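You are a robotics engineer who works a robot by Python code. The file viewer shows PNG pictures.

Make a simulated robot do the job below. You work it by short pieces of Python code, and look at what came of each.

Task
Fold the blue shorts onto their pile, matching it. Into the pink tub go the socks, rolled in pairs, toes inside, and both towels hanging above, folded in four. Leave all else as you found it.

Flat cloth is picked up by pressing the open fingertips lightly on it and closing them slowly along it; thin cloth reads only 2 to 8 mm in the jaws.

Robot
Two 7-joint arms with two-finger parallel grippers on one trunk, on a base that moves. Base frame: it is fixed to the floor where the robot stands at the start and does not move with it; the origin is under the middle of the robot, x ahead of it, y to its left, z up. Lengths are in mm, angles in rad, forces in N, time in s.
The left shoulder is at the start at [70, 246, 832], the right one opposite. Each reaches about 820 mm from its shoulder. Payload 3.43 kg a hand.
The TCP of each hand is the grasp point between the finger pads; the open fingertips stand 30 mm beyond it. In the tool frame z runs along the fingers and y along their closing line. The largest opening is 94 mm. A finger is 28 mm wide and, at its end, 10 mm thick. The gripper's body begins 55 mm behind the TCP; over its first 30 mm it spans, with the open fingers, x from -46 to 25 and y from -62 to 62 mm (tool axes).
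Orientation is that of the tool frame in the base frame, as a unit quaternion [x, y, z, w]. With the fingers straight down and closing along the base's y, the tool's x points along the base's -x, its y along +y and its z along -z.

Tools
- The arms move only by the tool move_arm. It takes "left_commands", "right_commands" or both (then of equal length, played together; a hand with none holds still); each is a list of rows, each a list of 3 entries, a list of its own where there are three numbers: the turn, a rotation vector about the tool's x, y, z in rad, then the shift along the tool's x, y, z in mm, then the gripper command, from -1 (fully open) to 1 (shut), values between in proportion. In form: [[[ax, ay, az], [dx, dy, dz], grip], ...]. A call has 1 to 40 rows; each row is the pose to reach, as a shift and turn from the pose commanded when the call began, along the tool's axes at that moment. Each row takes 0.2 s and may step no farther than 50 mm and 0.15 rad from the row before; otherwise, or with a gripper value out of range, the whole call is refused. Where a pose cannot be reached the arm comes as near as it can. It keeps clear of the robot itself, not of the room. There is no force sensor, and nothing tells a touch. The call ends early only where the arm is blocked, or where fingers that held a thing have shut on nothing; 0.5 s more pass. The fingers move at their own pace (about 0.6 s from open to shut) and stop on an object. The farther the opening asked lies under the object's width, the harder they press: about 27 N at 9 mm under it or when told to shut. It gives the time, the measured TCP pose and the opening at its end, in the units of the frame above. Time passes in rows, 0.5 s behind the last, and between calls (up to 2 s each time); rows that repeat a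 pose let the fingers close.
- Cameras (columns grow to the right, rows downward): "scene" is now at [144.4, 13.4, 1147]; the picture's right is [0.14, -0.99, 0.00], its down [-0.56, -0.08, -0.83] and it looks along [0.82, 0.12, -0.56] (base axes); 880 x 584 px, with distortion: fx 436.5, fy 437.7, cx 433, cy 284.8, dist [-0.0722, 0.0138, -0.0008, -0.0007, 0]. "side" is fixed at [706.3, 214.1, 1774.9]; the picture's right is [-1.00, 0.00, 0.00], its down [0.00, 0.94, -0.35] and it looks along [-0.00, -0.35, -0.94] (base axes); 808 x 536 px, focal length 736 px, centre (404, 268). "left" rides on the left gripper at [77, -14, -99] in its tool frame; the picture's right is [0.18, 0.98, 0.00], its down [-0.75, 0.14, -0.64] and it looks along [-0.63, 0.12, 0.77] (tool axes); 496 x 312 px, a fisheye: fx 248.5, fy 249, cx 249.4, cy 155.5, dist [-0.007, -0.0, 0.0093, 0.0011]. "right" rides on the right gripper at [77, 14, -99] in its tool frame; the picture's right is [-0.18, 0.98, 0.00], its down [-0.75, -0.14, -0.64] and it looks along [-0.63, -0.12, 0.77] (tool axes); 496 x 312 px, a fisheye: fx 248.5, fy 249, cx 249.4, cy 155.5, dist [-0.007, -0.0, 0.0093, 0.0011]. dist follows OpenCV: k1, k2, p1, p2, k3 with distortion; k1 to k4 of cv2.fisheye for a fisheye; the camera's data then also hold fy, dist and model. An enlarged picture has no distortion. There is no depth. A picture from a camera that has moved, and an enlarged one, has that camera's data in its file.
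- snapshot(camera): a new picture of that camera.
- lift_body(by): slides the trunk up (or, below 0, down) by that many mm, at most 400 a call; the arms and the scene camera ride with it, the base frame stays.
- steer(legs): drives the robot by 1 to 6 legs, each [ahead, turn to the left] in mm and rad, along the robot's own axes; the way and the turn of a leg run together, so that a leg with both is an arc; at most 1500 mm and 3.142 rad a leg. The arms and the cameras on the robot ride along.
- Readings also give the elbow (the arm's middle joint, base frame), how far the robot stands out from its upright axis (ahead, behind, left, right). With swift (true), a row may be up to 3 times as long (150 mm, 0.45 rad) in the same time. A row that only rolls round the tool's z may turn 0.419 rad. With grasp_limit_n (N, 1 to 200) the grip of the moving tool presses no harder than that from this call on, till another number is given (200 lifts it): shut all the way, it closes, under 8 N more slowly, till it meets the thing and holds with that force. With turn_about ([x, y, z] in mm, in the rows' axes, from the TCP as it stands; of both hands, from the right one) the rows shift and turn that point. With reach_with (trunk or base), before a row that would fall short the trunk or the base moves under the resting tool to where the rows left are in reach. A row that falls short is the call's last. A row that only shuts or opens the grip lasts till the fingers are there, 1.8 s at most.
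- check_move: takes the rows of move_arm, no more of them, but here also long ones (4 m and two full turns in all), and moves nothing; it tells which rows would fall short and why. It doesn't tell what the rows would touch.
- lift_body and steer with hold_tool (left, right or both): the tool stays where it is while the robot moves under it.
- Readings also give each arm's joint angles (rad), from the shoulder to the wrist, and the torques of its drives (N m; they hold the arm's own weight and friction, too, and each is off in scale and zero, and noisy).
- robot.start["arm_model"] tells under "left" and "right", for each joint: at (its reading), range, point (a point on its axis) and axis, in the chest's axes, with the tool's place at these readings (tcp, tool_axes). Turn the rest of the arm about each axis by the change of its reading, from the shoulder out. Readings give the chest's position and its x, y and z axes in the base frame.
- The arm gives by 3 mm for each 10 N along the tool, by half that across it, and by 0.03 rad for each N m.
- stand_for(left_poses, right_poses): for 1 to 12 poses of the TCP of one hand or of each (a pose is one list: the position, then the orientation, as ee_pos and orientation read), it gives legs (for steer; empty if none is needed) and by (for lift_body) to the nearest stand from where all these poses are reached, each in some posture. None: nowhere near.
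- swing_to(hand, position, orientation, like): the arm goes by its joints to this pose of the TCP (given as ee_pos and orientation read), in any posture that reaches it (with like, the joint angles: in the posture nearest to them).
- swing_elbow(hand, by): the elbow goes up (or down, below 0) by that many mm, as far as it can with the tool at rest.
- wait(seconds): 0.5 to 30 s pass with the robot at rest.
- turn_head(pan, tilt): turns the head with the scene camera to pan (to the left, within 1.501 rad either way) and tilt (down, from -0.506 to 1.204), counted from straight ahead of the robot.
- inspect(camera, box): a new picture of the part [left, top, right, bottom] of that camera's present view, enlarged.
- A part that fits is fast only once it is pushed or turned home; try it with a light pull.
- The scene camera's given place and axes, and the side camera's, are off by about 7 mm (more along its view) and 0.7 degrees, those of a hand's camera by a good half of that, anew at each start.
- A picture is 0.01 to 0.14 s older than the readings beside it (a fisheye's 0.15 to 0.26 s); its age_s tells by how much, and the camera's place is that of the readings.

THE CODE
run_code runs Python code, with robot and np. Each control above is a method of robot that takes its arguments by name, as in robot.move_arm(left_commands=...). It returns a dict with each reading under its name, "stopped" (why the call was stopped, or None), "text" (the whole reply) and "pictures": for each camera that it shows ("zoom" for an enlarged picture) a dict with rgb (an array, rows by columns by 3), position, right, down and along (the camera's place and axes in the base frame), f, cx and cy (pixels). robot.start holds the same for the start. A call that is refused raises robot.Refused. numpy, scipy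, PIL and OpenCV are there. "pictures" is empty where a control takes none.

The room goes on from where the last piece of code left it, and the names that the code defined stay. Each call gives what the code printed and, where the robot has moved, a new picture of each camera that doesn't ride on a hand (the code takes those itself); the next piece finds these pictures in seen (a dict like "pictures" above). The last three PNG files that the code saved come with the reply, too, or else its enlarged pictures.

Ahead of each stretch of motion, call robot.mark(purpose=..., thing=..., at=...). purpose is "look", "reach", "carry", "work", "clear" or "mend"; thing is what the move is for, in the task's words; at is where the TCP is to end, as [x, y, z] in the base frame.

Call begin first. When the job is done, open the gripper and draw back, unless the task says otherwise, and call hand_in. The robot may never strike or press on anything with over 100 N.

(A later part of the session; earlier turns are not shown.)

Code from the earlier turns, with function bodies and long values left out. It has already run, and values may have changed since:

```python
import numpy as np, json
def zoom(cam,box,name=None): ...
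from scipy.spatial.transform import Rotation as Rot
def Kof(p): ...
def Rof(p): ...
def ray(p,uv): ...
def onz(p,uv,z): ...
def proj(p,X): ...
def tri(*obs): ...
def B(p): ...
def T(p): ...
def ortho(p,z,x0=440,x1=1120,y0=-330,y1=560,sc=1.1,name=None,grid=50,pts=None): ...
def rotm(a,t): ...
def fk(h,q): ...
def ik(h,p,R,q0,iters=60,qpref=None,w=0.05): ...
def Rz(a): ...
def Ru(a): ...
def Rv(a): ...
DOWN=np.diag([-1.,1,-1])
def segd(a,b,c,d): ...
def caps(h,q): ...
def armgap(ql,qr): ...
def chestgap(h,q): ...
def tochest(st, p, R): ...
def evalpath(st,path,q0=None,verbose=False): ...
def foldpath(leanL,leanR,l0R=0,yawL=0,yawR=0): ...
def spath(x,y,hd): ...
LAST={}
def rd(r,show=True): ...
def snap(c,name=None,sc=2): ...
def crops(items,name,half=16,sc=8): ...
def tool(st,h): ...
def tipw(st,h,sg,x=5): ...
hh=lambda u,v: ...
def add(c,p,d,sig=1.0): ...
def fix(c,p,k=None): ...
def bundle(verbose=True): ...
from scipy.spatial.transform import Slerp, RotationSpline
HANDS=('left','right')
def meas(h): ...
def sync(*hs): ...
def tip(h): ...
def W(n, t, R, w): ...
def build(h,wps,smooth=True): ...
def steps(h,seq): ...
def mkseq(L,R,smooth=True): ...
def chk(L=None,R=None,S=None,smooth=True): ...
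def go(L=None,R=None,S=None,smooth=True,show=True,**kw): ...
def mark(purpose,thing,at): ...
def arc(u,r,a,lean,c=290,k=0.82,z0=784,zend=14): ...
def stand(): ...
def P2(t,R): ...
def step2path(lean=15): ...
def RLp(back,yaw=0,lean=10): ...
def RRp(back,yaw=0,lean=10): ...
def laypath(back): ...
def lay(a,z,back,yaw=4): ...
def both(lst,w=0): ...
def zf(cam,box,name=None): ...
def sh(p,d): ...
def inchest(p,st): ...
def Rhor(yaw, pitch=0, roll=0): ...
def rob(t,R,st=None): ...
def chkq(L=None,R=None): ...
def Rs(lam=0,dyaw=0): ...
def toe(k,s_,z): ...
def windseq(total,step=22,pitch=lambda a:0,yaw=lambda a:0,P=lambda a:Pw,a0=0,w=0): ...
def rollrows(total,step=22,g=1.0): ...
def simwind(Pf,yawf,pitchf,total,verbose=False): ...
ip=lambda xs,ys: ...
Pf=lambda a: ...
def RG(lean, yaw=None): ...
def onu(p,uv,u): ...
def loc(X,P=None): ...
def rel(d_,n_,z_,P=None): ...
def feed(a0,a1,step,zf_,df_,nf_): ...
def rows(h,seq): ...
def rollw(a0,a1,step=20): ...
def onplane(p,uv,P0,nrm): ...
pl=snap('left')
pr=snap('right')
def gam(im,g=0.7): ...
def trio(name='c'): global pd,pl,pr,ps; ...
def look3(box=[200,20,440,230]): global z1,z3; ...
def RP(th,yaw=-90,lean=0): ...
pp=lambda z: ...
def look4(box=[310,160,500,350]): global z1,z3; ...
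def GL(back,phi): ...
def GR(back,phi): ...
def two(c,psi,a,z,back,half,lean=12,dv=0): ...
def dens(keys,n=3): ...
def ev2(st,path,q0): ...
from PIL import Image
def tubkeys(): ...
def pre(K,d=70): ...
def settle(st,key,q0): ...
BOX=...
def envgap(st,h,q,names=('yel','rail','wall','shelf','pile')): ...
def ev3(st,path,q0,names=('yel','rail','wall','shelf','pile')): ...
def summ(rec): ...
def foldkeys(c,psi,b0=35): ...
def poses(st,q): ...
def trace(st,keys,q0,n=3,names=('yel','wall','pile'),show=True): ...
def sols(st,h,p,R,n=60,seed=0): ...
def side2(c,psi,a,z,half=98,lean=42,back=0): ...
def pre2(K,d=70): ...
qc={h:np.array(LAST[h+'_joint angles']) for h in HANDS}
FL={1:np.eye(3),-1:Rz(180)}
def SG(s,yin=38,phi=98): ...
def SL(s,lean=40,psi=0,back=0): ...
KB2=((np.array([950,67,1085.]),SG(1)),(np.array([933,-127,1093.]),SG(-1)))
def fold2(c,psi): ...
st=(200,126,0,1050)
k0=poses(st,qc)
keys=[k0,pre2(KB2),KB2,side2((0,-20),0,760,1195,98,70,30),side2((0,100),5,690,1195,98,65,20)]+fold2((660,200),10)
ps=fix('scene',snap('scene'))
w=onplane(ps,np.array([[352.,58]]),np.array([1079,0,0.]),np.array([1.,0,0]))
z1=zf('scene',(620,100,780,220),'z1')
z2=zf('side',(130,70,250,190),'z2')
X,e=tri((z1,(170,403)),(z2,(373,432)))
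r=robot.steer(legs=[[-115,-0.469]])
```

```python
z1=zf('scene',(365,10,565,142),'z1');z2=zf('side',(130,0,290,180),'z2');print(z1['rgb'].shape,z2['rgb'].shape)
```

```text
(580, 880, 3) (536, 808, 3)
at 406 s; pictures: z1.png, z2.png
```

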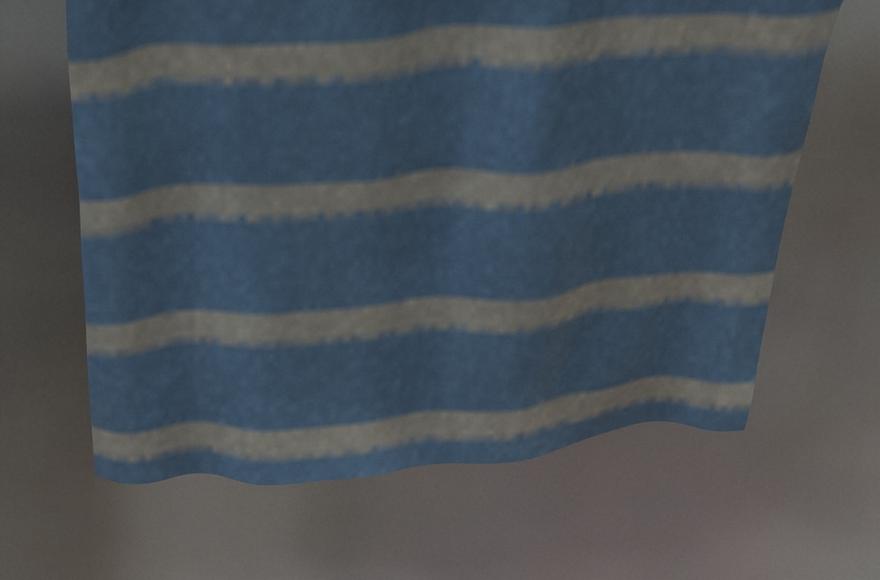

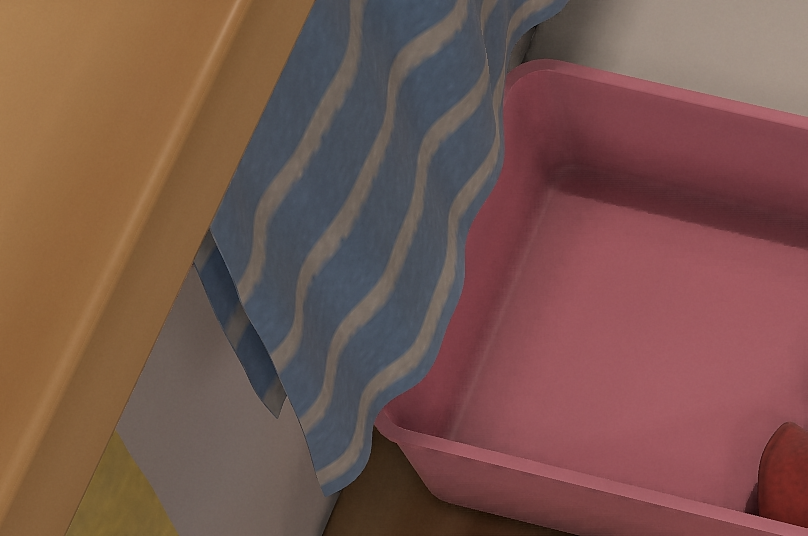

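```python
X,e=tri((z1,(95,473)),(z2,(326,496)));print(T(X),e)
hem=[(95,473),(135,484),(200,473),(270,485),(350,478),(440,463),(510,462),(580,440),(660,421),(715,431),(745,430)]
for z in (1064,1070,1076): print(z,T(onz(z1,np.array(hem,float),z))[:,:2].round().tolist())
st=stand();qc={h:np.array(LAST[h+'_joint angles']) for h in HANDS}
KB2=((np.array([950,66,1081.]),SG(1,38,100)),(np.array([937,-127,1090.]),SG(-1,40,100)))
keys=[pre2(KB2),KB2,side2((0,-20),0,780,1190,98,70,25),side2((0,20),0,655,1195,98,62,10)]+fold2((660,210),10)
k0=tuple((tip(h),meas(h)[1]) for h in ('left','right'))
o=trace(st,[k0]+keys,qc,2,('yel','wall','pile','nsh'))
def chkkeys(keys,ns=None):
    ns=ns or [3]*len(keys);L,R=both(list(zip(ns,keys)),40);return chkq(L,R)
print(chkkeys(keys))
```

```text
[ 953.19   85.78 1065.5 ] [0.8, 0.8]
1064 [[955.0, 86.0], [945.0, 73.0], [949.0, 49.0], [936.0, 26.0], [936.0, -3.0], [941.0, -38.0], [937.0, -63.0], [949.0, -92.0], [958.0, -125.0], [947.0, -143.0], [946.0, -154.0]]
1070 [[944.0, 87.0], [934.0, 74.0], [938.0, 50.0], [925.0, 27.0], [925.0, -1.0], [930.0, -35.0], [926.0, -59.0], [938.0, -88.0], [946.0, -121.0], [936.0, -138.0], [934.0, -149.0]]
1076 [[933.0, 87.0], [923.0, 75.0], [926.0, 52.0], [914.0, 29.0], [914.0, 1.0], [919.0, -32.0], [915.0, -56.0], [926.0, -84.0], [935.0, -116.0], [924.0, -134.0], [923.0, -144.0]]
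[0, 0, 323, 232, 1077, 117] [1.6, 0.9, 1.7, 1.8, -1.0, -0.6, -2.3] [2.6, 1.7, 0.8, 2.1, -1.2, -1.3, 0.6]
[0, 0, 243, 226, 1088, 43] [1.5, 0.6, 1.7, 1.7, -2.6, -0.5, -2.0] [1.8, 1.2, 1.4, 1.6, -0.1, -0.5, -1.3]
[0, 0, 199, 222, 1088, 38] [1.5, 0.5, 1.7, 1.5, -2.6, -0.4, -2.1] [1.7, 1.1, 1.4, 1.5, -0.1, -0.4, -1.4]
[0, 0, 156, 210, 1091, 10] [1.5, 0.4, 1.6, 1.3, -2.6, -0.4, -2.1] [1.7, 1.0, 1.4, 1.4, -0.0, -0.4, -1.4]
[0, 0, 161, 219, 1176, 68] [1.9, 0.6, 1.5, 1.5, -1.0, -0.5, -2.8] [2.2, 1.0, 1.0, 1.3, 0.1, -1.0, -0.5]
[0, 0, 165, 228, 1163, 76] [1.8, 0.6, 1.7, 1.5, -0.4, -0.9, -2.6] [2.2, 1.0, 1.0, 1.2, 0.4, -1.6, 0.2]
[0, 0, 164, 222, 1182, 132] [1.9, 0.8, 1.6, 1.7, -0.4, -0.9, -2.3] [2.4, 1.1, 0.9, 1.5, 0.3, -1.5, 0.5]
[0, 0, 164, 204, 1195, 187] [2.0, 0.9, 1.6, 1.9, -0.4, -1.0, -2.0] [2.6, 1.2, 0.9, 1.8, 0.1, -1.5, 0.8]
[0, 0, 163, 210, 1158, 210] [2.0, 1.2, 1.6, 2.1, -0.4, -1.1, -2.1] [2.5, 1.0, 1.0, 1.8, 0.1, -1.2, 0.6]
[0, 0, 163, 205, 1117, 218] [2.0, 1.5, 1.5, 2.2, -0.4, -1.2, -2.1] [2.3, 0.8, 1.0, 1.8, 0.1, -1.0, 0.5]
[0, 0, 162, 217, 1122, 148] [1.9, 1.4, 1.4, 1.9, -0.5, -1.1, -2.4] [2.1, 0.6, 1.0, 1.5, 0.1, -1.0, 0.3]
[0, 0, 161, 200, 1114, 78] [1.7, 1.1, 1.3, 1.6, -0.5, -1.0, -2.6] [1.8, 0.3, 1.0, 1.0, 0.1, -1.1, 0.2]
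[0, 0, 160, 210, 1103, 83] [1.7, 1.2, 1.2, 1.8, -0.7, -0.9, -2.5] [1.9, 0.4, 0.9, 1.4, -0.0, -0.9, 0.2]
[0, 0, 159, 212, 1093, 12] [1.6, 1.3, 1.1, 2.0, -0.9, -0.8, -2.4] [1.9, 0.4, 0.8, 1.6, -0.1, -0.7, 0.2]
[0, 0, 195, 210, 1098, 16] [1.7, 1.3, 1.1, 2.0, -0.9, -0.9, -2.3] [1.9, 0.4, 0.7, 1.6, -0.1, -0.7, 0.3]
[0, 0, 231, 208, 1102, 31] [1.7, 1.4, 1.1, 2.0, -0.9, -1.0, -2.3] [2.0, 0.5, 0.7, 1.6, -0.1, -0.8, 0.3]
[0, 0, 93, 144, 1135, 102] [1.8, 0.9, 1.1, 1.6, -0.8, -1.3, -1.9] [2.2, 0.1, 0.6, 1.7, -0.3, -0.6, 0.6]
[0, 0, 76, 47, 1128, 21] [1.7, 0.2, 1.1, 0.8, -0.5, -1.8, -1.7] [2.4, -0.3, 0.6, 1.7, -0.3, -0.7, 0.9]
[0, 0, 53, 68, 1116, 32] [1.7, 0.2, 1.1, 0.9, -0.5, -1.7, -1.8] [2.3, -0.4, 0.6, 1.6, -0.4, -0.7, 1.1]
[0, 0, 30, 89, 1104, 51] [1.6, 0.2, 1.1, 0.9, -0.6, -1.6, -1.9] [2.1, -0.4, 0.7, 1.4, -0.5, -0.8, 1.2]
[0, 0, 29, 89, 1134, 42] [1.7, 0.3, 1.1, 1.0, -0.6, -1.7, -1.8] [2.2, -0.3, 0.8, 1.5, -0.5, -0.9, 1.2]
[0, 0, 26, 89, 1161, 19] [1.8, 0.3, 1.1, 1.0, -0.5, -1.8, -1.8] [2.3, -0.2, 0.8, 1.5, -0.4, -1.1, 1.3]
[0, 0, 54, 113, 1198, 47] [2.0, 0.4, 1.1, 1.2, -0.5, -1.7, -1.4] [2.4, 0.0, 0.9, 1.6, -0.6, -1.2, 1.0]
[0, 0, 62, 134, 1232, 99] [2.1, 0.5, 1.1, 1.5, -0.5, -1.5, -1.1] [2.4, 0.2, 1.0, 1.8, -0.6, -1.3, 0.7]
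every row is in reach
at 406 s; pictures: scene, side
```

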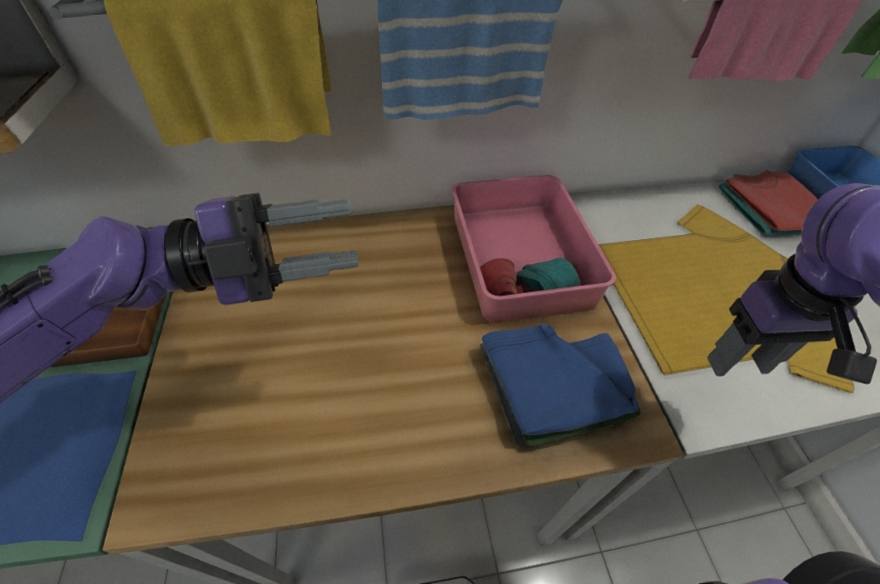

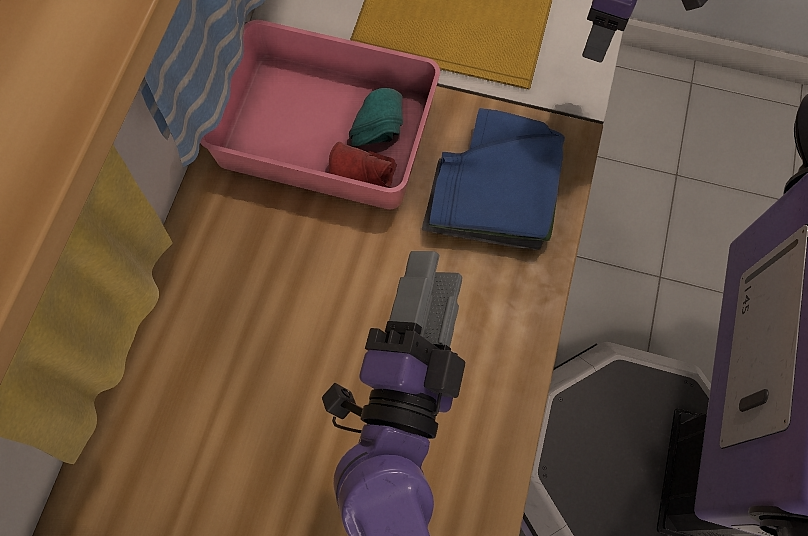

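```python
KB2=((np.array([956,57,1081.]),SG(1,38,100)),(np.array([946,-131,1088.]),SG(-1,48,100)))
P=pre2(KB2,75)
L=[W(17,*P[0],68)];R=[W(17,*P[1],68)]
r=chk(L,R)
if 'every row' in r['text']:
    mark('reach','blue striped towel',KB2[1][0]);go(L,R);trio()
```

```text
{'left': (17, (np.float64(13.8), 0.135)), 'right': (17, (np.float64(24.0), 0.102))}
every row is in reach
t 410.8 stopped None base [225.1, 69.9, -0.275] chest [227.3, 70.6, 1101.7]
left tcp [ 874.5  121.4 1091.6] tip [ 898.2  103.3 1088.4] open 66.2 q [1.5, 0.61, 1.68, 1.64, -2.63, -0.5, -2.01] elb [ 531.  510. 1088.]
right tcp [ 876.4 -207.6 1100.9] tip [ 896.4 -185.7 1097. ] open 68.1 q [1.86, 1.11, 1.23, 1.31, 0.19, -0.78, -1.39] elb [ 414. -370. 1136.]
 err left [ 1.2  0.8 -0.6] tq [15.18, -1.08, 10.59, 0.48, -0.34, 0.41, -0.01]
 err right [ 0.6  0.2 -0.6] tq [15.06, -1.45, 9.27, -2.85, 0.54, 0.31, 0.09]
at 411 s; pictures: scene, side, c.png
```

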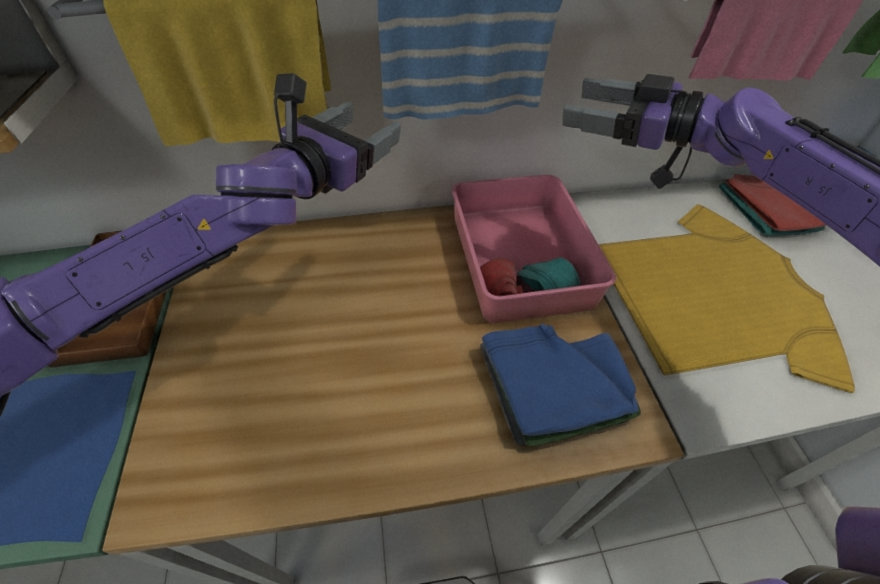

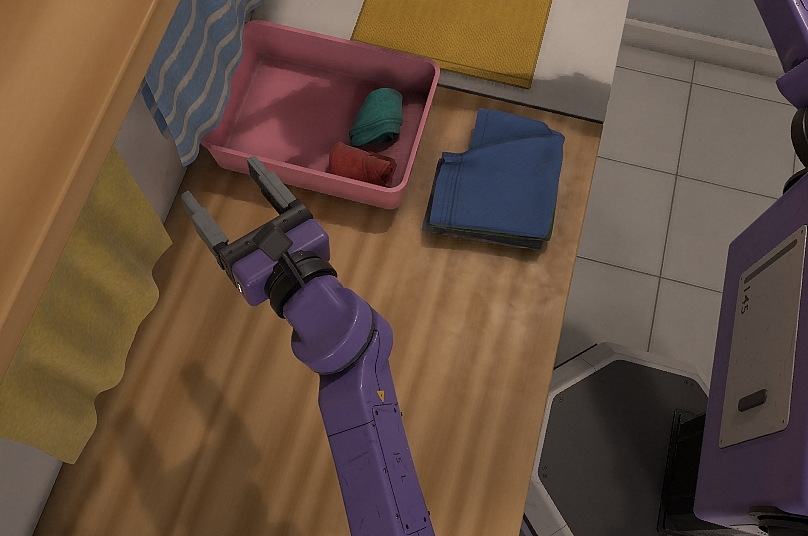

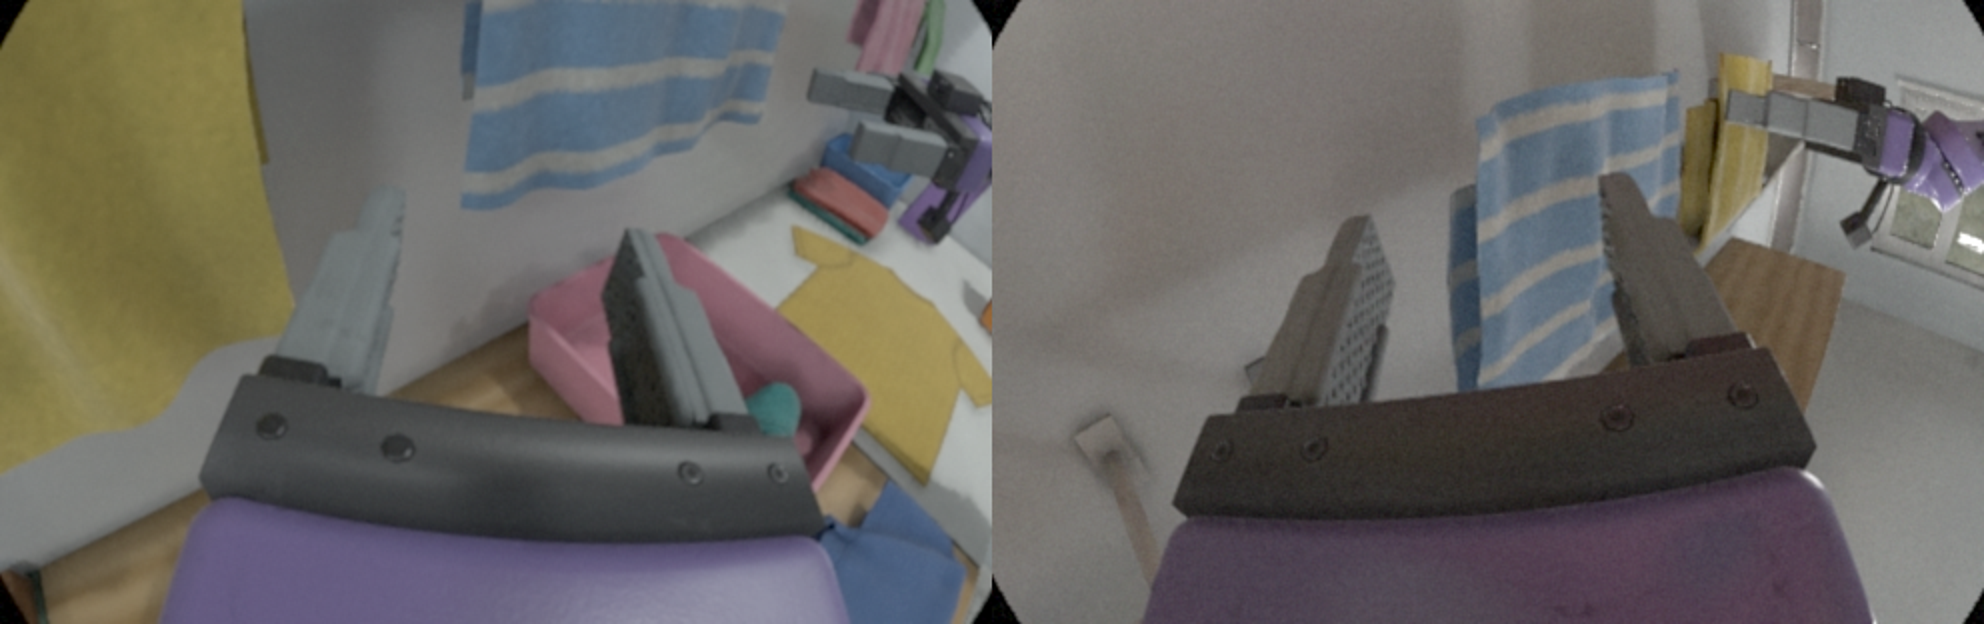

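```python
fl,fr=fix('left',pl),fix('right',pr)
for nm,obs in (('L',[(fl,hh(461,208)),(fr,hh(687,69)),(z1,(95,473)),(z2,(326,496))]),('L2',[(fl,hh(461,208)),(fr,hh(687,69))]),('R',[(fl,hh(760,123)),(fr,hh(485,118)),(z1,(745,430))]),('R2',[(fl,hh(760,123)),(fr,hh(485,118))]),('bL',[(fl,hh(463,99)),(z2,(278,418))])):
    X,e=tri(*obs);print(nm,T(X),e)
print(onplane(fr,np.array([hh(460,192)]),np.array([0,-150,0.]),np.array([0,1.,0])))
for nm,uv in (('yR',(294,307)),):
    print(onplane(fl,np.array([hh(*uv)]),np.array([941,0,0.]),np.array([1.,0,0])))
```

```text
L [ 951.1    86.26 1066.2 ] [1.6, 0.7, 0.4, 2.0]
L2 [ 949.99   86.17 1065.8 ] [0.7, 0.7]
R [ 933.77 -149.63 1070.4 ] [0.7, 0.8, 0.7]
R2 [ 933.52 -150.63 1070.3 ] [0.4, 0.4]
bL [ 960.13   79.14 1109.1 ] [0.2, 0.2]
[[ 953.13 -150.   1104.89]]
[[ 941.    165.25 1058.55]]
at 411 s; pictures: none, as the robot has not moved
```

```python
L=[W(4,(959,63,1079),SG(1,38,100),68),W(5,(938,62,1080),SG(1,48,100),0),W(2,(938,62,1080),SG(1,48,100),0)]
R=[W(4,(944,-130,1083),SG(-1,48,100),60),W(5,(938,-129,1083),SG(-1,48,100),0),W(2,(938,-129,1083),SG(-1,48,100),0)]
r=chk(L,R)
if 'every row' in r['text']:
    mark('reach','blue striped towel',(938,-129,1083));go(L,R);trio()
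```

```text
{'left': (11, (np.float64(27.5), 0.035)), 'right': (11, (np.float64(27.1), 0.0))}
every row is in reach
t 413.1 stopped None base [225.1, 69.9, -0.275] chest [227.1, 70.6, 1104.1]
left tcp [ 919.1   84.4 1083.1] tip [ 939.3   62.5 1079.2] open 6.2 q [1.72, 0.41, 1.35, 1.27, -2.44, -0.04, -2.19] elb [ 551.  456. 1139.]
right tcp [ 919.  -151.1 1086.4] tip [ 939.1 -129.1 1082.5] open 1.8 q [1.77, 0.92, 1.27, 1.19, 0.24, -0.7, -1.47] elb [ 460. -337. 1135.]
 err left [ 1.2  0.4 -0.8] tq [17.93, -1.03, 9.43, -2.1, 0.06, 0.63, 0.04]
 err right [ 1.1 -0.1 -0.5] tq [17.68, -0.71, 8.87, -3.44, 0.47, 0.13, 0.08]
at 413 s; pictures: scene, side, c.png
```

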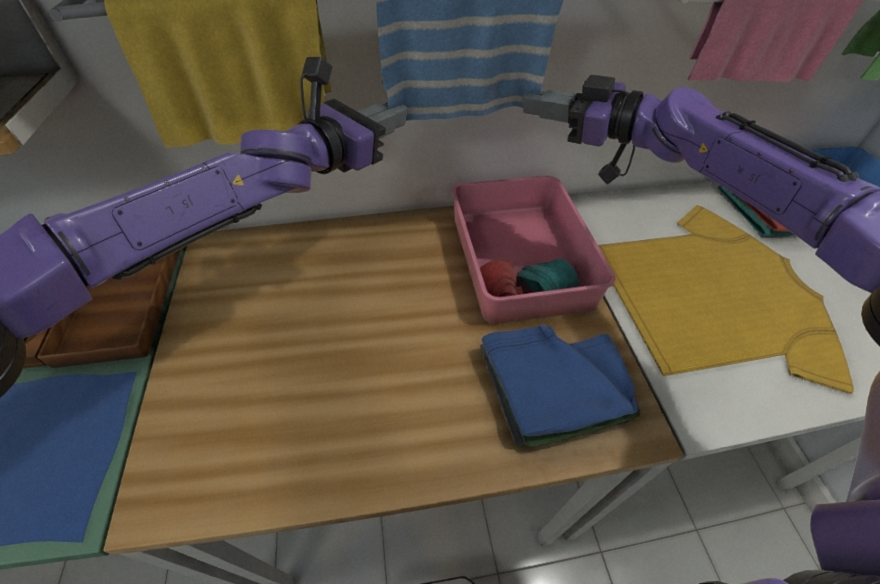

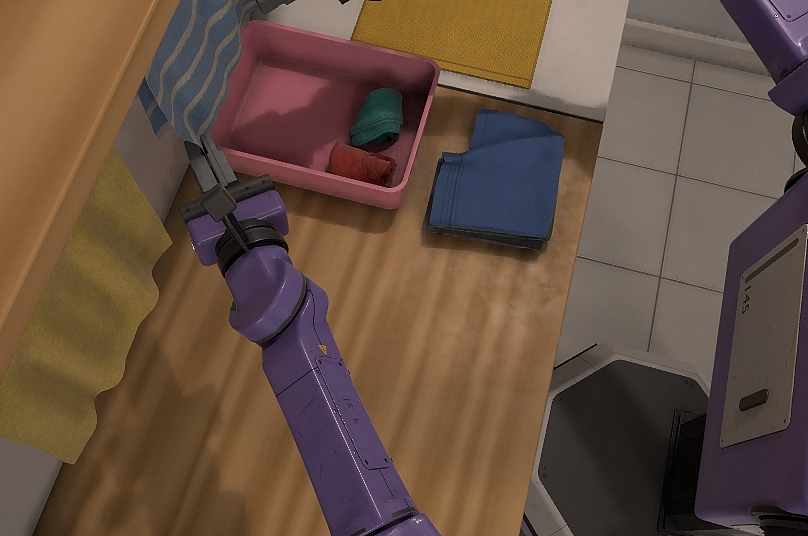

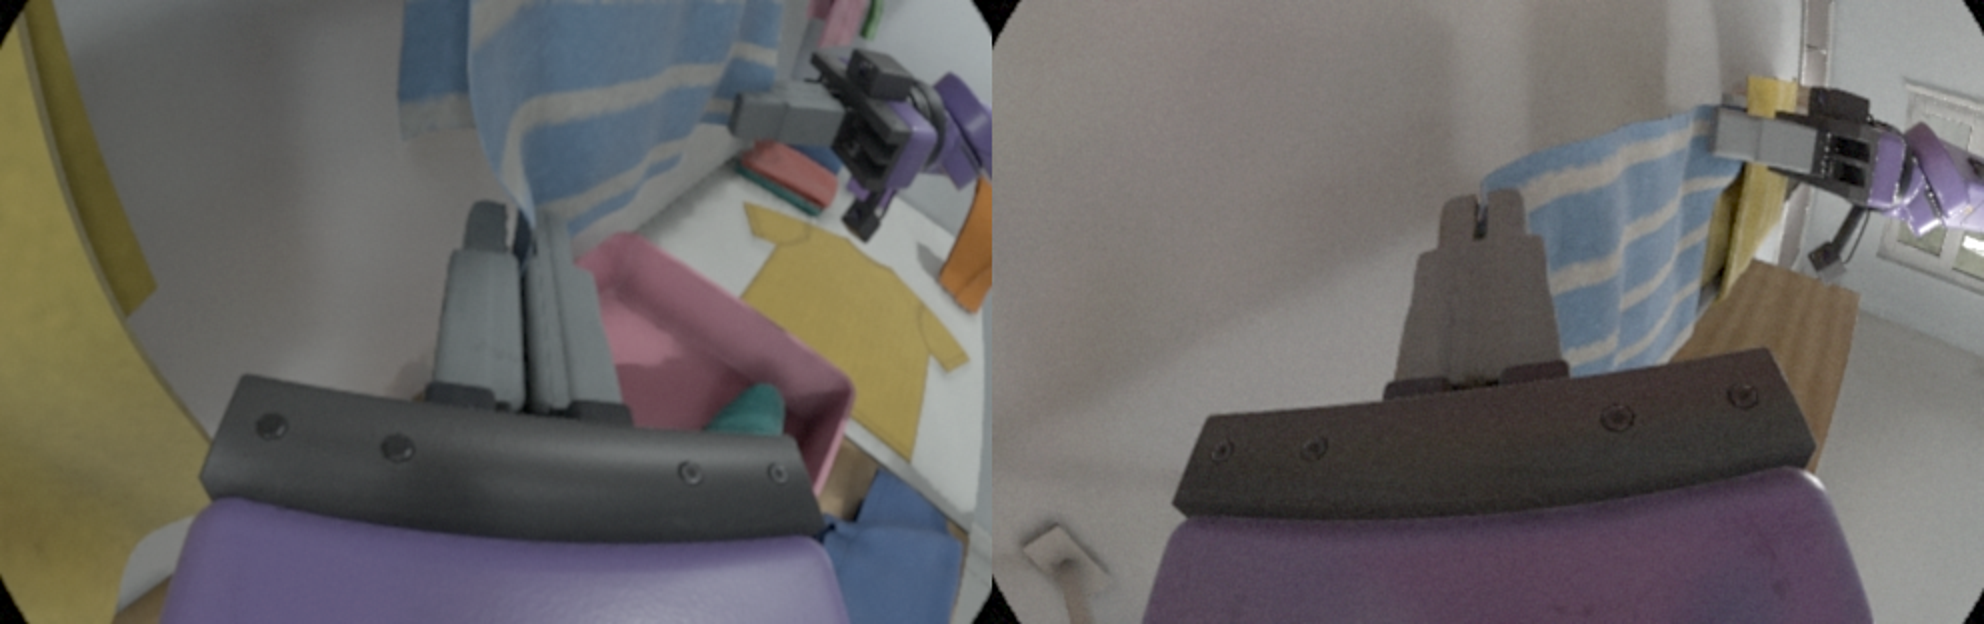

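```python
a=zoom('left',(215,55,325,145),'a');b=zoom('side',(165,115,235,175),'b');c=zoom('right',(200,70,290,135),'c')
for n,p in (('a',a),('b',b),('c',c)): Image.fromarray(gam(p['rgb'])).save(n+'.png')
```

```text
at 416 s; pictures: a.png, b.png, c.png
```

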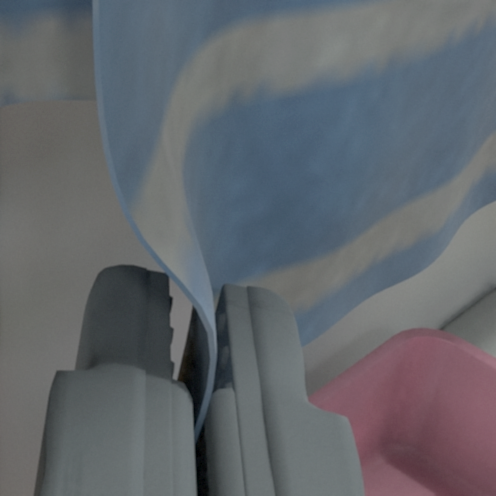

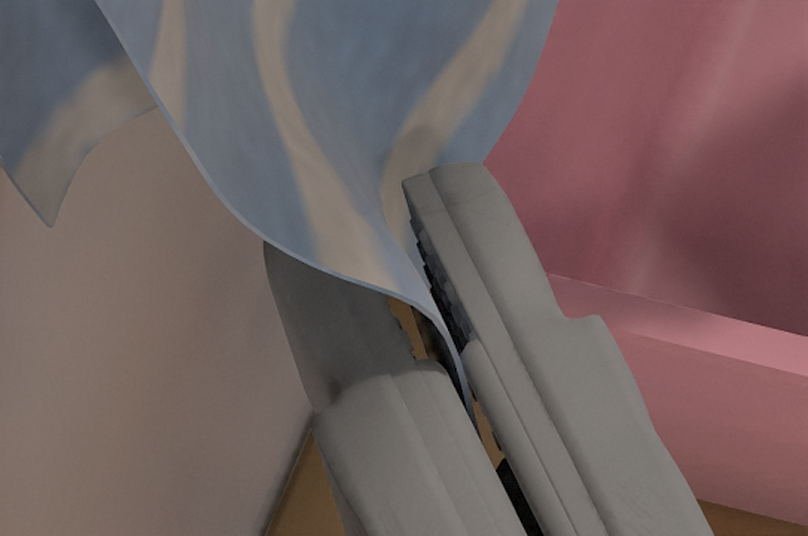

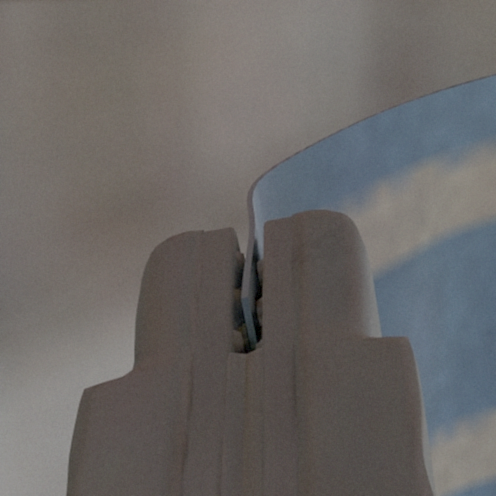

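```python
st=stand();qc={h:np.array(LAST[h+'_joint angles']) for h in HANDS}
k0=tuple((tip(h),meas(h)[1]) for h in ('left','right'))
cB=(660,210);psB=10
kA=side2((0,-33),0,770,1180,96,66,22)
kB=side2((0,-28),0,645,1198,96,60,8)
kC=side2((0,90),5,635,1185,96,56,3)
kD=side2(cB,psB,-25,1125,96,52,0)
o=trace(st,[k0,kA,kB,kC,kD],qc,5,('yel','wall','pile','nsh'))
L,R=both([(12,kA),(6,kB),(5,kC),(6,kD)],0)
r=chk(L,R)
```

```text
[0, 0, 157, 186, 1166, 31] [2.1, 0.4, 0.9, 1.4, -2.1, 0.1, -2.0] [2.0, 1.0, 1.1, 1.3, 0.2, -0.8, -1.1]
[0, 0, 158, 151, 1188, 58] [2.4, 0.2, 0.6, 1.4, -2.1, 0.4, -1.6] [2.1, 1.0, 1.0, 1.3, 0.2, -1.0, -0.7]
[0, 0, 159, 136, 1203, 71] [2.5, 0.1, 0.5, 1.5, -2.2, 0.7, -1.3] [2.2, 1.0, 0.9, 1.3, 0.2, -1.2, -0.3]
[0, 0, 160, 128, 1212, 76] [2.6, 0.1, 0.4, 1.5, -2.3, 0.9, -1.1] [2.3, 1.0, 0.9, 1.3, 0.3, -1.4, -0.0]
[0, 0, 160, 122, 1216, 85] [2.7, 0.1, 0.3, 1.5, -2.3, 1.1, -0.9] [2.4, 1.0, 0.9, 1.3, 0.4, -1.6, 0.3]
[0, 0, 160, 115, 1216, 107] [2.7, 0.1, 0.3, 1.6, -2.3, 1.1, -0.8] [2.4, 1.0, 0.9, 1.4, 0.4, -1.6, 0.4]
[0, 0, 160, 107, 1212, 129] [2.8, 0.1, 0.3, 1.7, -2.3, 1.1, -0.8] [2.5, 1.1, 0.8, 1.5, 0.3, -1.6, 0.5]
[0, 0, 160, 100, 1205, 151] [2.9, 0.1, 0.3, 1.7, -2.4, 1.1, -0.7] [2.6, 1.2, 0.8, 1.6, 0.3, -1.6, 0.6]
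[0, 0, 160, 116, 1196, 173] [2.9, 0.2, 0.4, 1.8, -2.5, 1.0, -0.5] [2.6, 1.2, 0.9, 1.6, 0.2, -1.6, 0.7]
[0, 0, 159, 130, 1185, 195] [2.9, 0.3, 0.5, 1.9, -2.7, 1.0, -0.3] [2.7, 1.3, 0.9, 1.7, 0.2, -1.7, 0.9]
[2, 0, 158, 154, 1195, 199] [2.9, 0.5, 0.5, 1.9, -2.8, 0.9, -0.2] [2.6, 1.2, 0.9, 1.7, 0.2, -1.6, 0.9]
[31, 0, 148, 161, 1206, 189] [2.9, 0.5, 0.5, 1.9, -2.8, 1.0, -0.3] [2.6, 1.2, 1.0, 1.8, 0.1, -1.5, 0.9]
[58, 0, 141, 168, 1219, 178] [2.9, 0.5, 0.4, 1.9, -2.8, 1.1, -0.4] [2.5, 1.1, 1.0, 1.8, 0.1, -1.4, 0.9]
[82, 0, 139, 173, 1231, 163] [2.9, 0.4, 0.3, 1.8, -2.8, 1.2, -0.5] [2.5, 1.0, 1.1, 1.8, 0.1, -1.4, 0.9]
[101, 0, 157, 163, 1244, 146] [2.9, 0.3, 0.0, 1.7, -2.8, 1.6, -0.7] [2.5, 0.9, 1.1, 1.8, 0.1, -1.3, 0.9]
[46, 0, 171, 12, 1245, 193] [2.9, -0.4, -0.5, 1.9, -2.7, 2.3, -1.4] [2.4, 0.9, 1.1, 1.8, 0.1, -1.3, 0.9]
[40, 0, 169, 13, 1246, 199] [2.9, -0.4, -0.5, 2.0, -2.7, 2.2, -1.4] [2.4, 0.9, 1.1, 1.8, 0.1, -1.3, 0.8]
[33, 0, 167, 13, 1246, 206] [2.9, -0.4, -0.5, 2.0, -2.7, 2.2, -1.4] [2.3, 0.8, 1.1, 1.8, 0.1, -1.2, 0.8]
[25, 0, 165, 14, 1246, 209] [2.9, -0.4, -0.5, 2.0, -2.7, 2.2, -1.4] [2.3, 0.8, 1.1, 1.8, 0.1, -1.2, 0.8]
[17, 0, 163, 14, 1246, 209] [2.9, -0.4, -0.6, 2.1, -2.7, 2.1, -1.4] [2.3, 0.7, 1.1, 1.7, 0.1, -1.2, 0.8]
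{'left': (29, (np.float64(47.1), 0.105)), 'right': (29, (np.float64(47.4), 0.105))}
every row is in reach
at 418 s; pictures: scene, side
```

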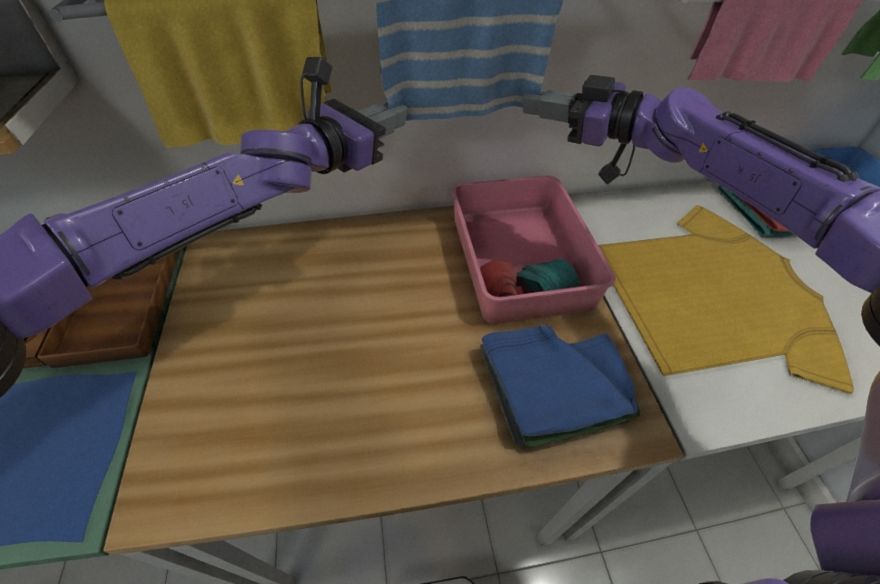

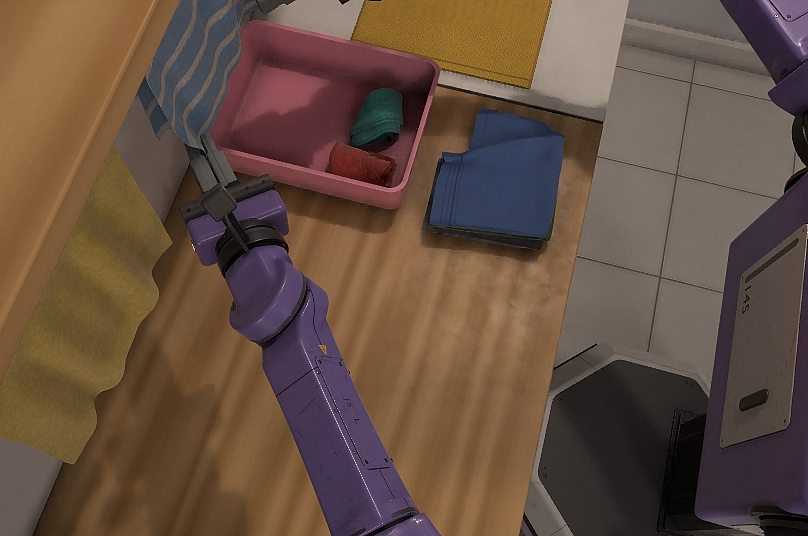

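```python
def sl(A,Bm,t): return Slerp([0,1],Rot.from_matrix([A,Bm]))(t).as_matrix()
def pitchdown(R,a):
    ax=np.cross([0,0,1.],R[:,2]);return rotm(ax/np.linalg.norm(ax),np.radians(a))@R
kA=side2((0,-33),0,770,1180,96,60,25)
k1=((np.array([895,62,1095.]),pitchdown(sl(SG(1,36,100),kA[0][1],0.15),14)),(np.array([895,-129,1097.]),sl(k0[1][1],kA[1][1],0.25)))
o=trace(st,[k0,k1,kA,kB,kC,kD],qc,4,('yel','wall','pile','nsh'))
L,R=both([(4,k1),(9,kA),(6,kB),(5,kC),(6,kD)],0)
r=chk(L,R)
print(chkkeys([k1,kA,kB,kC,kD]+fold2(cB,psB)[1:]))
```

```text
[0, 0, 156, 206, 1145, 18] [1.8, 0.4, 1.2, 1.3, -2.3, -0.1, -2.1] [1.8, 0.9, 1.2, 1.2, 0.2, -0.7, -1.3]
[0, 0, 155, 195, 1154, 32] [2.0, 0.4, 1.1, 1.4, -2.1, -0.2, -2.1] [1.9, 1.0, 1.1, 1.3, 0.2, -0.7, -1.2]
[0, 0, 155, 175, 1163, 46] [2.2, 0.3, 0.9, 1.4, -1.9, -0.2, -2.1] [2.0, 1.0, 1.1, 1.3, 0.2, -0.7, -1.1]
[0, 0, 154, 157, 1171, 58] [2.3, 0.2, 0.8, 1.4, -1.5, -0.2, -2.3] [2.0, 1.0, 1.0, 1.3, 0.1, -0.8, -1.0]
[0, 0, 156, 183, 1193, 79] [2.2, 0.4, 1.1, 1.5, -1.1, -0.4, -2.6] [2.2, 1.0, 0.9, 1.4, 0.1, -0.9, -0.6]
[0, 0, 157, 196, 1209, 83] [2.1, 0.5, 1.3, 1.5, -0.8, -0.6, -2.6] [2.3, 1.0, 0.9, 1.4, 0.1, -1.1, -0.3]
[0, 0, 158, 204, 1220, 88] [2.1, 0.5, 1.4, 1.5, -0.6, -0.8, -2.5] [2.4, 1.0, 0.8, 1.4, 0.2, -1.3, -0.0]
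[0, 0, 159, 211, 1213, 96] [2.0, 0.6, 1.5, 1.5, -0.5, -0.9, -2.4] [2.4, 1.0, 0.8, 1.3, 0.3, -1.5, 0.3]
[0, 0, 159, 207, 1220, 120] [2.1, 0.6, 1.5, 1.6, -0.5, -0.9, -2.3] [2.5, 1.1, 0.8, 1.4, 0.3, -1.5, 0.4]
[0, 0, 159, 202, 1216, 145] [2.1, 0.7, 1.5, 1.7, -0.4, -0.9, -2.2] [2.6, 1.1, 0.8, 1.5, 0.2, -1.6, 0.5]
[0, 0, 159, 195, 1204, 170] [2.1, 0.7, 1.5, 1.8, -0.4, -0.9, -2.1] [2.7, 1.2, 0.8, 1.6, 0.2, -1.6, 0.7]
[0, 0, 159, 186, 1190, 195] [2.2, 0.7, 1.5, 1.9, -0.4, -0.9, -2.0] [2.7, 1.3, 0.8, 1.7, 0.2, -1.7, 0.8]
[0, 0, 159, 192, 1203, 201] [2.2, 0.9, 1.5, 1.9, -0.3, -1.0, -2.0] [2.7, 1.2, 0.9, 1.8, 0.2, -1.6, 0.8]
[0, 0, 159, 199, 1208, 207] [2.2, 1.0, 1.5, 2.0, -0.3, -1.1, -1.9] [2.6, 1.1, 0.9, 1.8, 0.2, -1.5, 0.8]
[0, 0, 159, 202, 1192, 213] [2.2, 1.1, 1.5, 2.0, -0.3, -1.2, -1.9] [2.6, 1.0, 1.0, 1.8, 0.1, -1.4, 0.8]
[0, 0, 159, 195, 1176, 219] [2.2, 1.2, 1.5, 2.0, -0.2, -1.3, -1.9] [2.5, 0.9, 1.0, 1.8, 0.1, -1.3, 0.8]
[0, 0, 158, 194, 1167, 222] [2.2, 1.3, 1.4, 2.0, -0.2, -1.3, -1.9] [2.5, 0.9, 1.0, 1.8, 0.1, -1.3, 0.8]
[0, 0, 158, 194, 1157, 225] [2.2, 1.3, 1.4, 2.1, -0.3, -1.4, -1.9] [2.4, 0.8, 1.1, 1.8, 0.1, -1.2, 0.8]
[0, 0, 158, 196, 1147, 227] [2.2, 1.4, 1.4, 2.1, -0.3, -1.4, -1.9] [2.4, 0.8, 1.1, 1.8, 0.1, -1.2, 0.8]
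[0, 0, 158, 199, 1138, 221] [2.2, 1.4, 1.4, 2.1, -0.3, -1.4, -1.9] [2.3, 0.7, 1.1, 1.7, 0.1, -1.2, 0.8]
{'left': (30, (np.float64(47.1), 0.106)), 'right': (30, (np.float64(47.4), 0.098))}
every row is in reach
every row is in reach
at 420 s; pictures: scene, side
```

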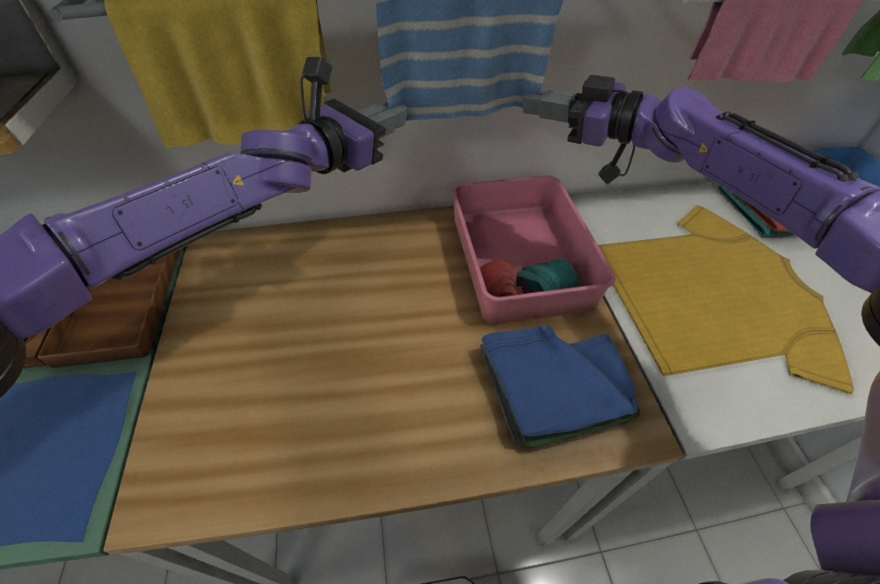

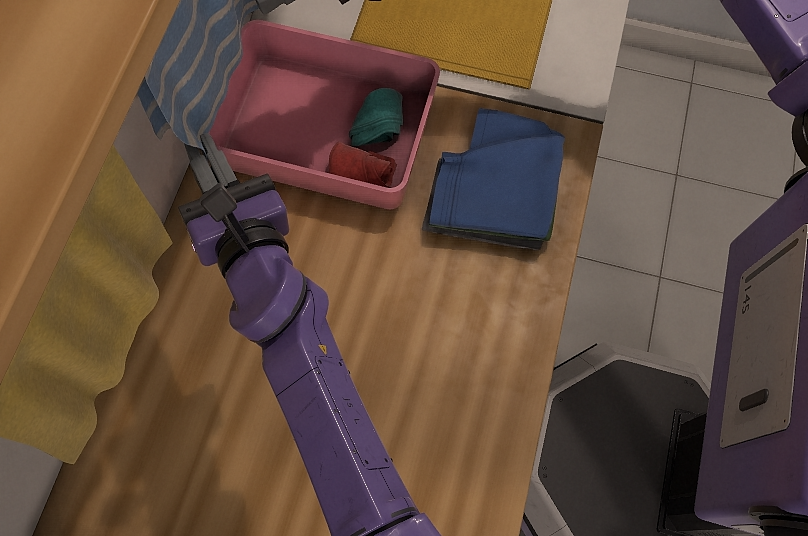

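```python
L,R=both([(4,k1),(9,kA),(7,kB)],0)
r=chk(L,R)
if 'every row' in r['text']:
    mark('carry','blue striped towel',kB[1][0]);go(L,R);trio()
```

```text
{'left': (20, (np.float64(18.8), 0.106)), 'right': (20, (np.float64(18.8), 0.098))}
every row is in reach
t 427.2 stopped None base [225.1, 69.9, -0.275] chest [227.3, 70.6, 1102.2]
left tcp [ 643.8   94.1 1211.8] tip [ 645.9   68.1 1197. ] open 6.2 q [2.26, 0.74, 1.37, 1.85, -0.29, -0.87, -2.08] elb [ 461.  543. 1247.]
right tcp [ 643.3 -149.6 1212.7] tip [ 645.4 -123.7 1197.8] open 1.8 q [2.7, 1.28, 0.84, 1.7, 0.19, -1.67, 0.85] elb [ 326. -392. 1188.]
 err left [ 0.8  0.1 -1.1] tq [10.59, -1.3, 8.91, -4.9, 0.38, 0.77, -0.04]
 err right [ 0.4  0.4 -0.2] tq [9.63, -7.74, 8.21, -4.3, 0.8, 0.61, 0.11]
at 428 s; pictures: scene, side, c.png
```

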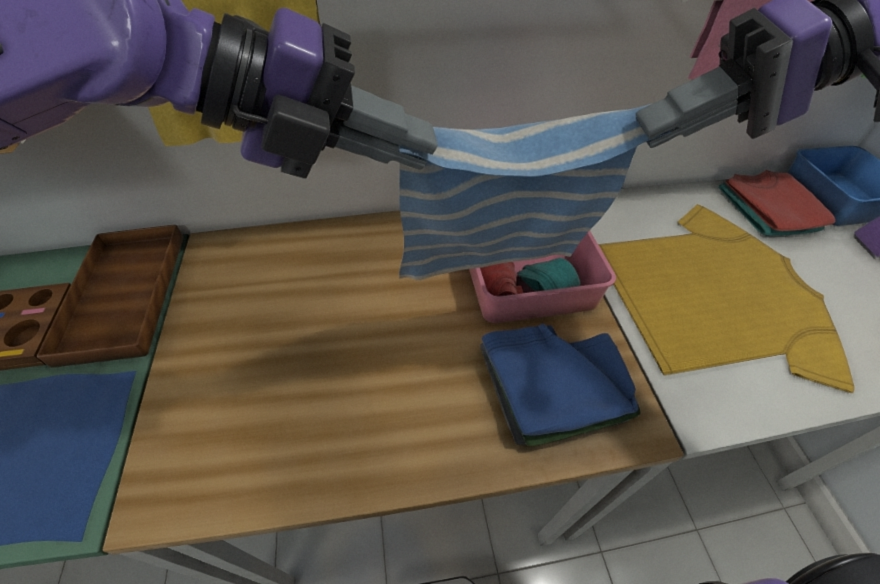

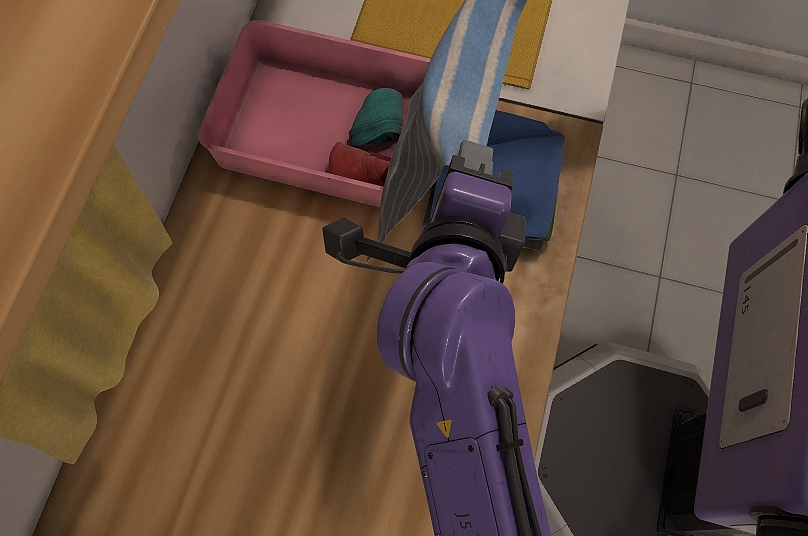

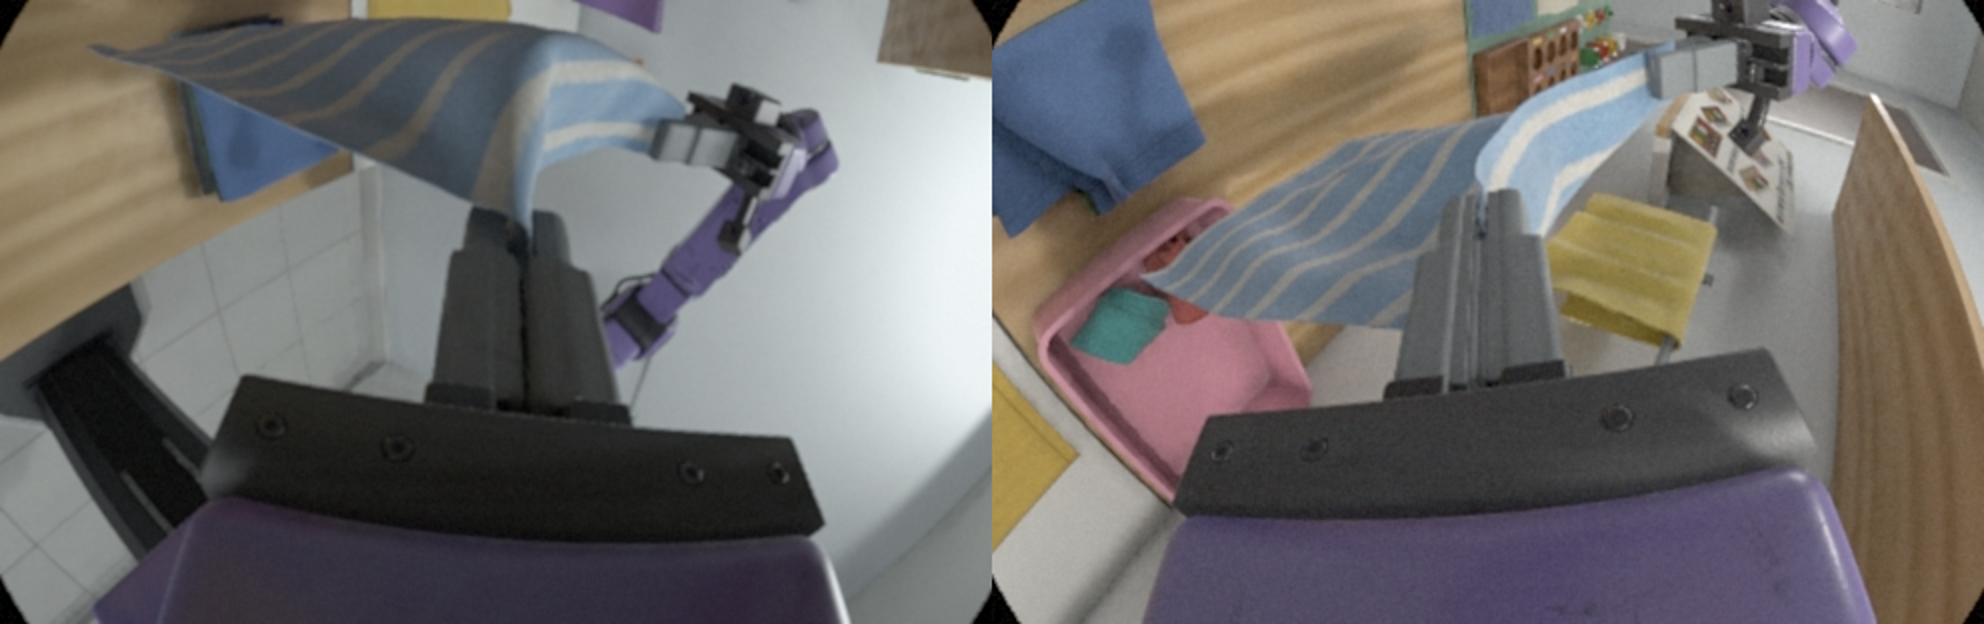

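```python
z1=zf('scene',(380,90,660,300),'z1');z2=zf('side',(350,60,530,260),'z2')
```

```text
at 430 s; pictures: z1.png, z2.png
```

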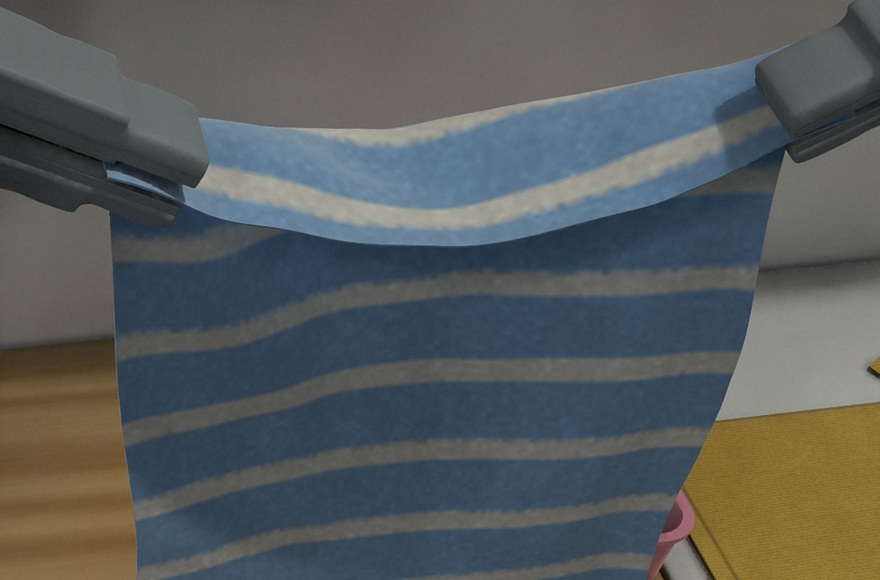

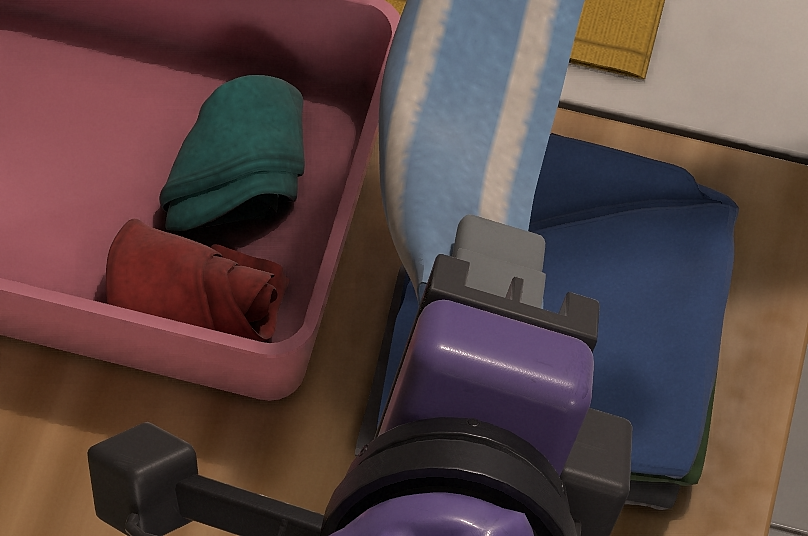

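```python
trio();Image.fromarray(gam(ps['rgb'])).save('a.png')
p2=snap('scene');print(np.abs(p2['rgb'].astype(int)-ps['rgb'].astype(int))[250:380,380:620].mean())
```

```text
2.0065918803418805
at 433 s; pictures: c.png, a.png
```

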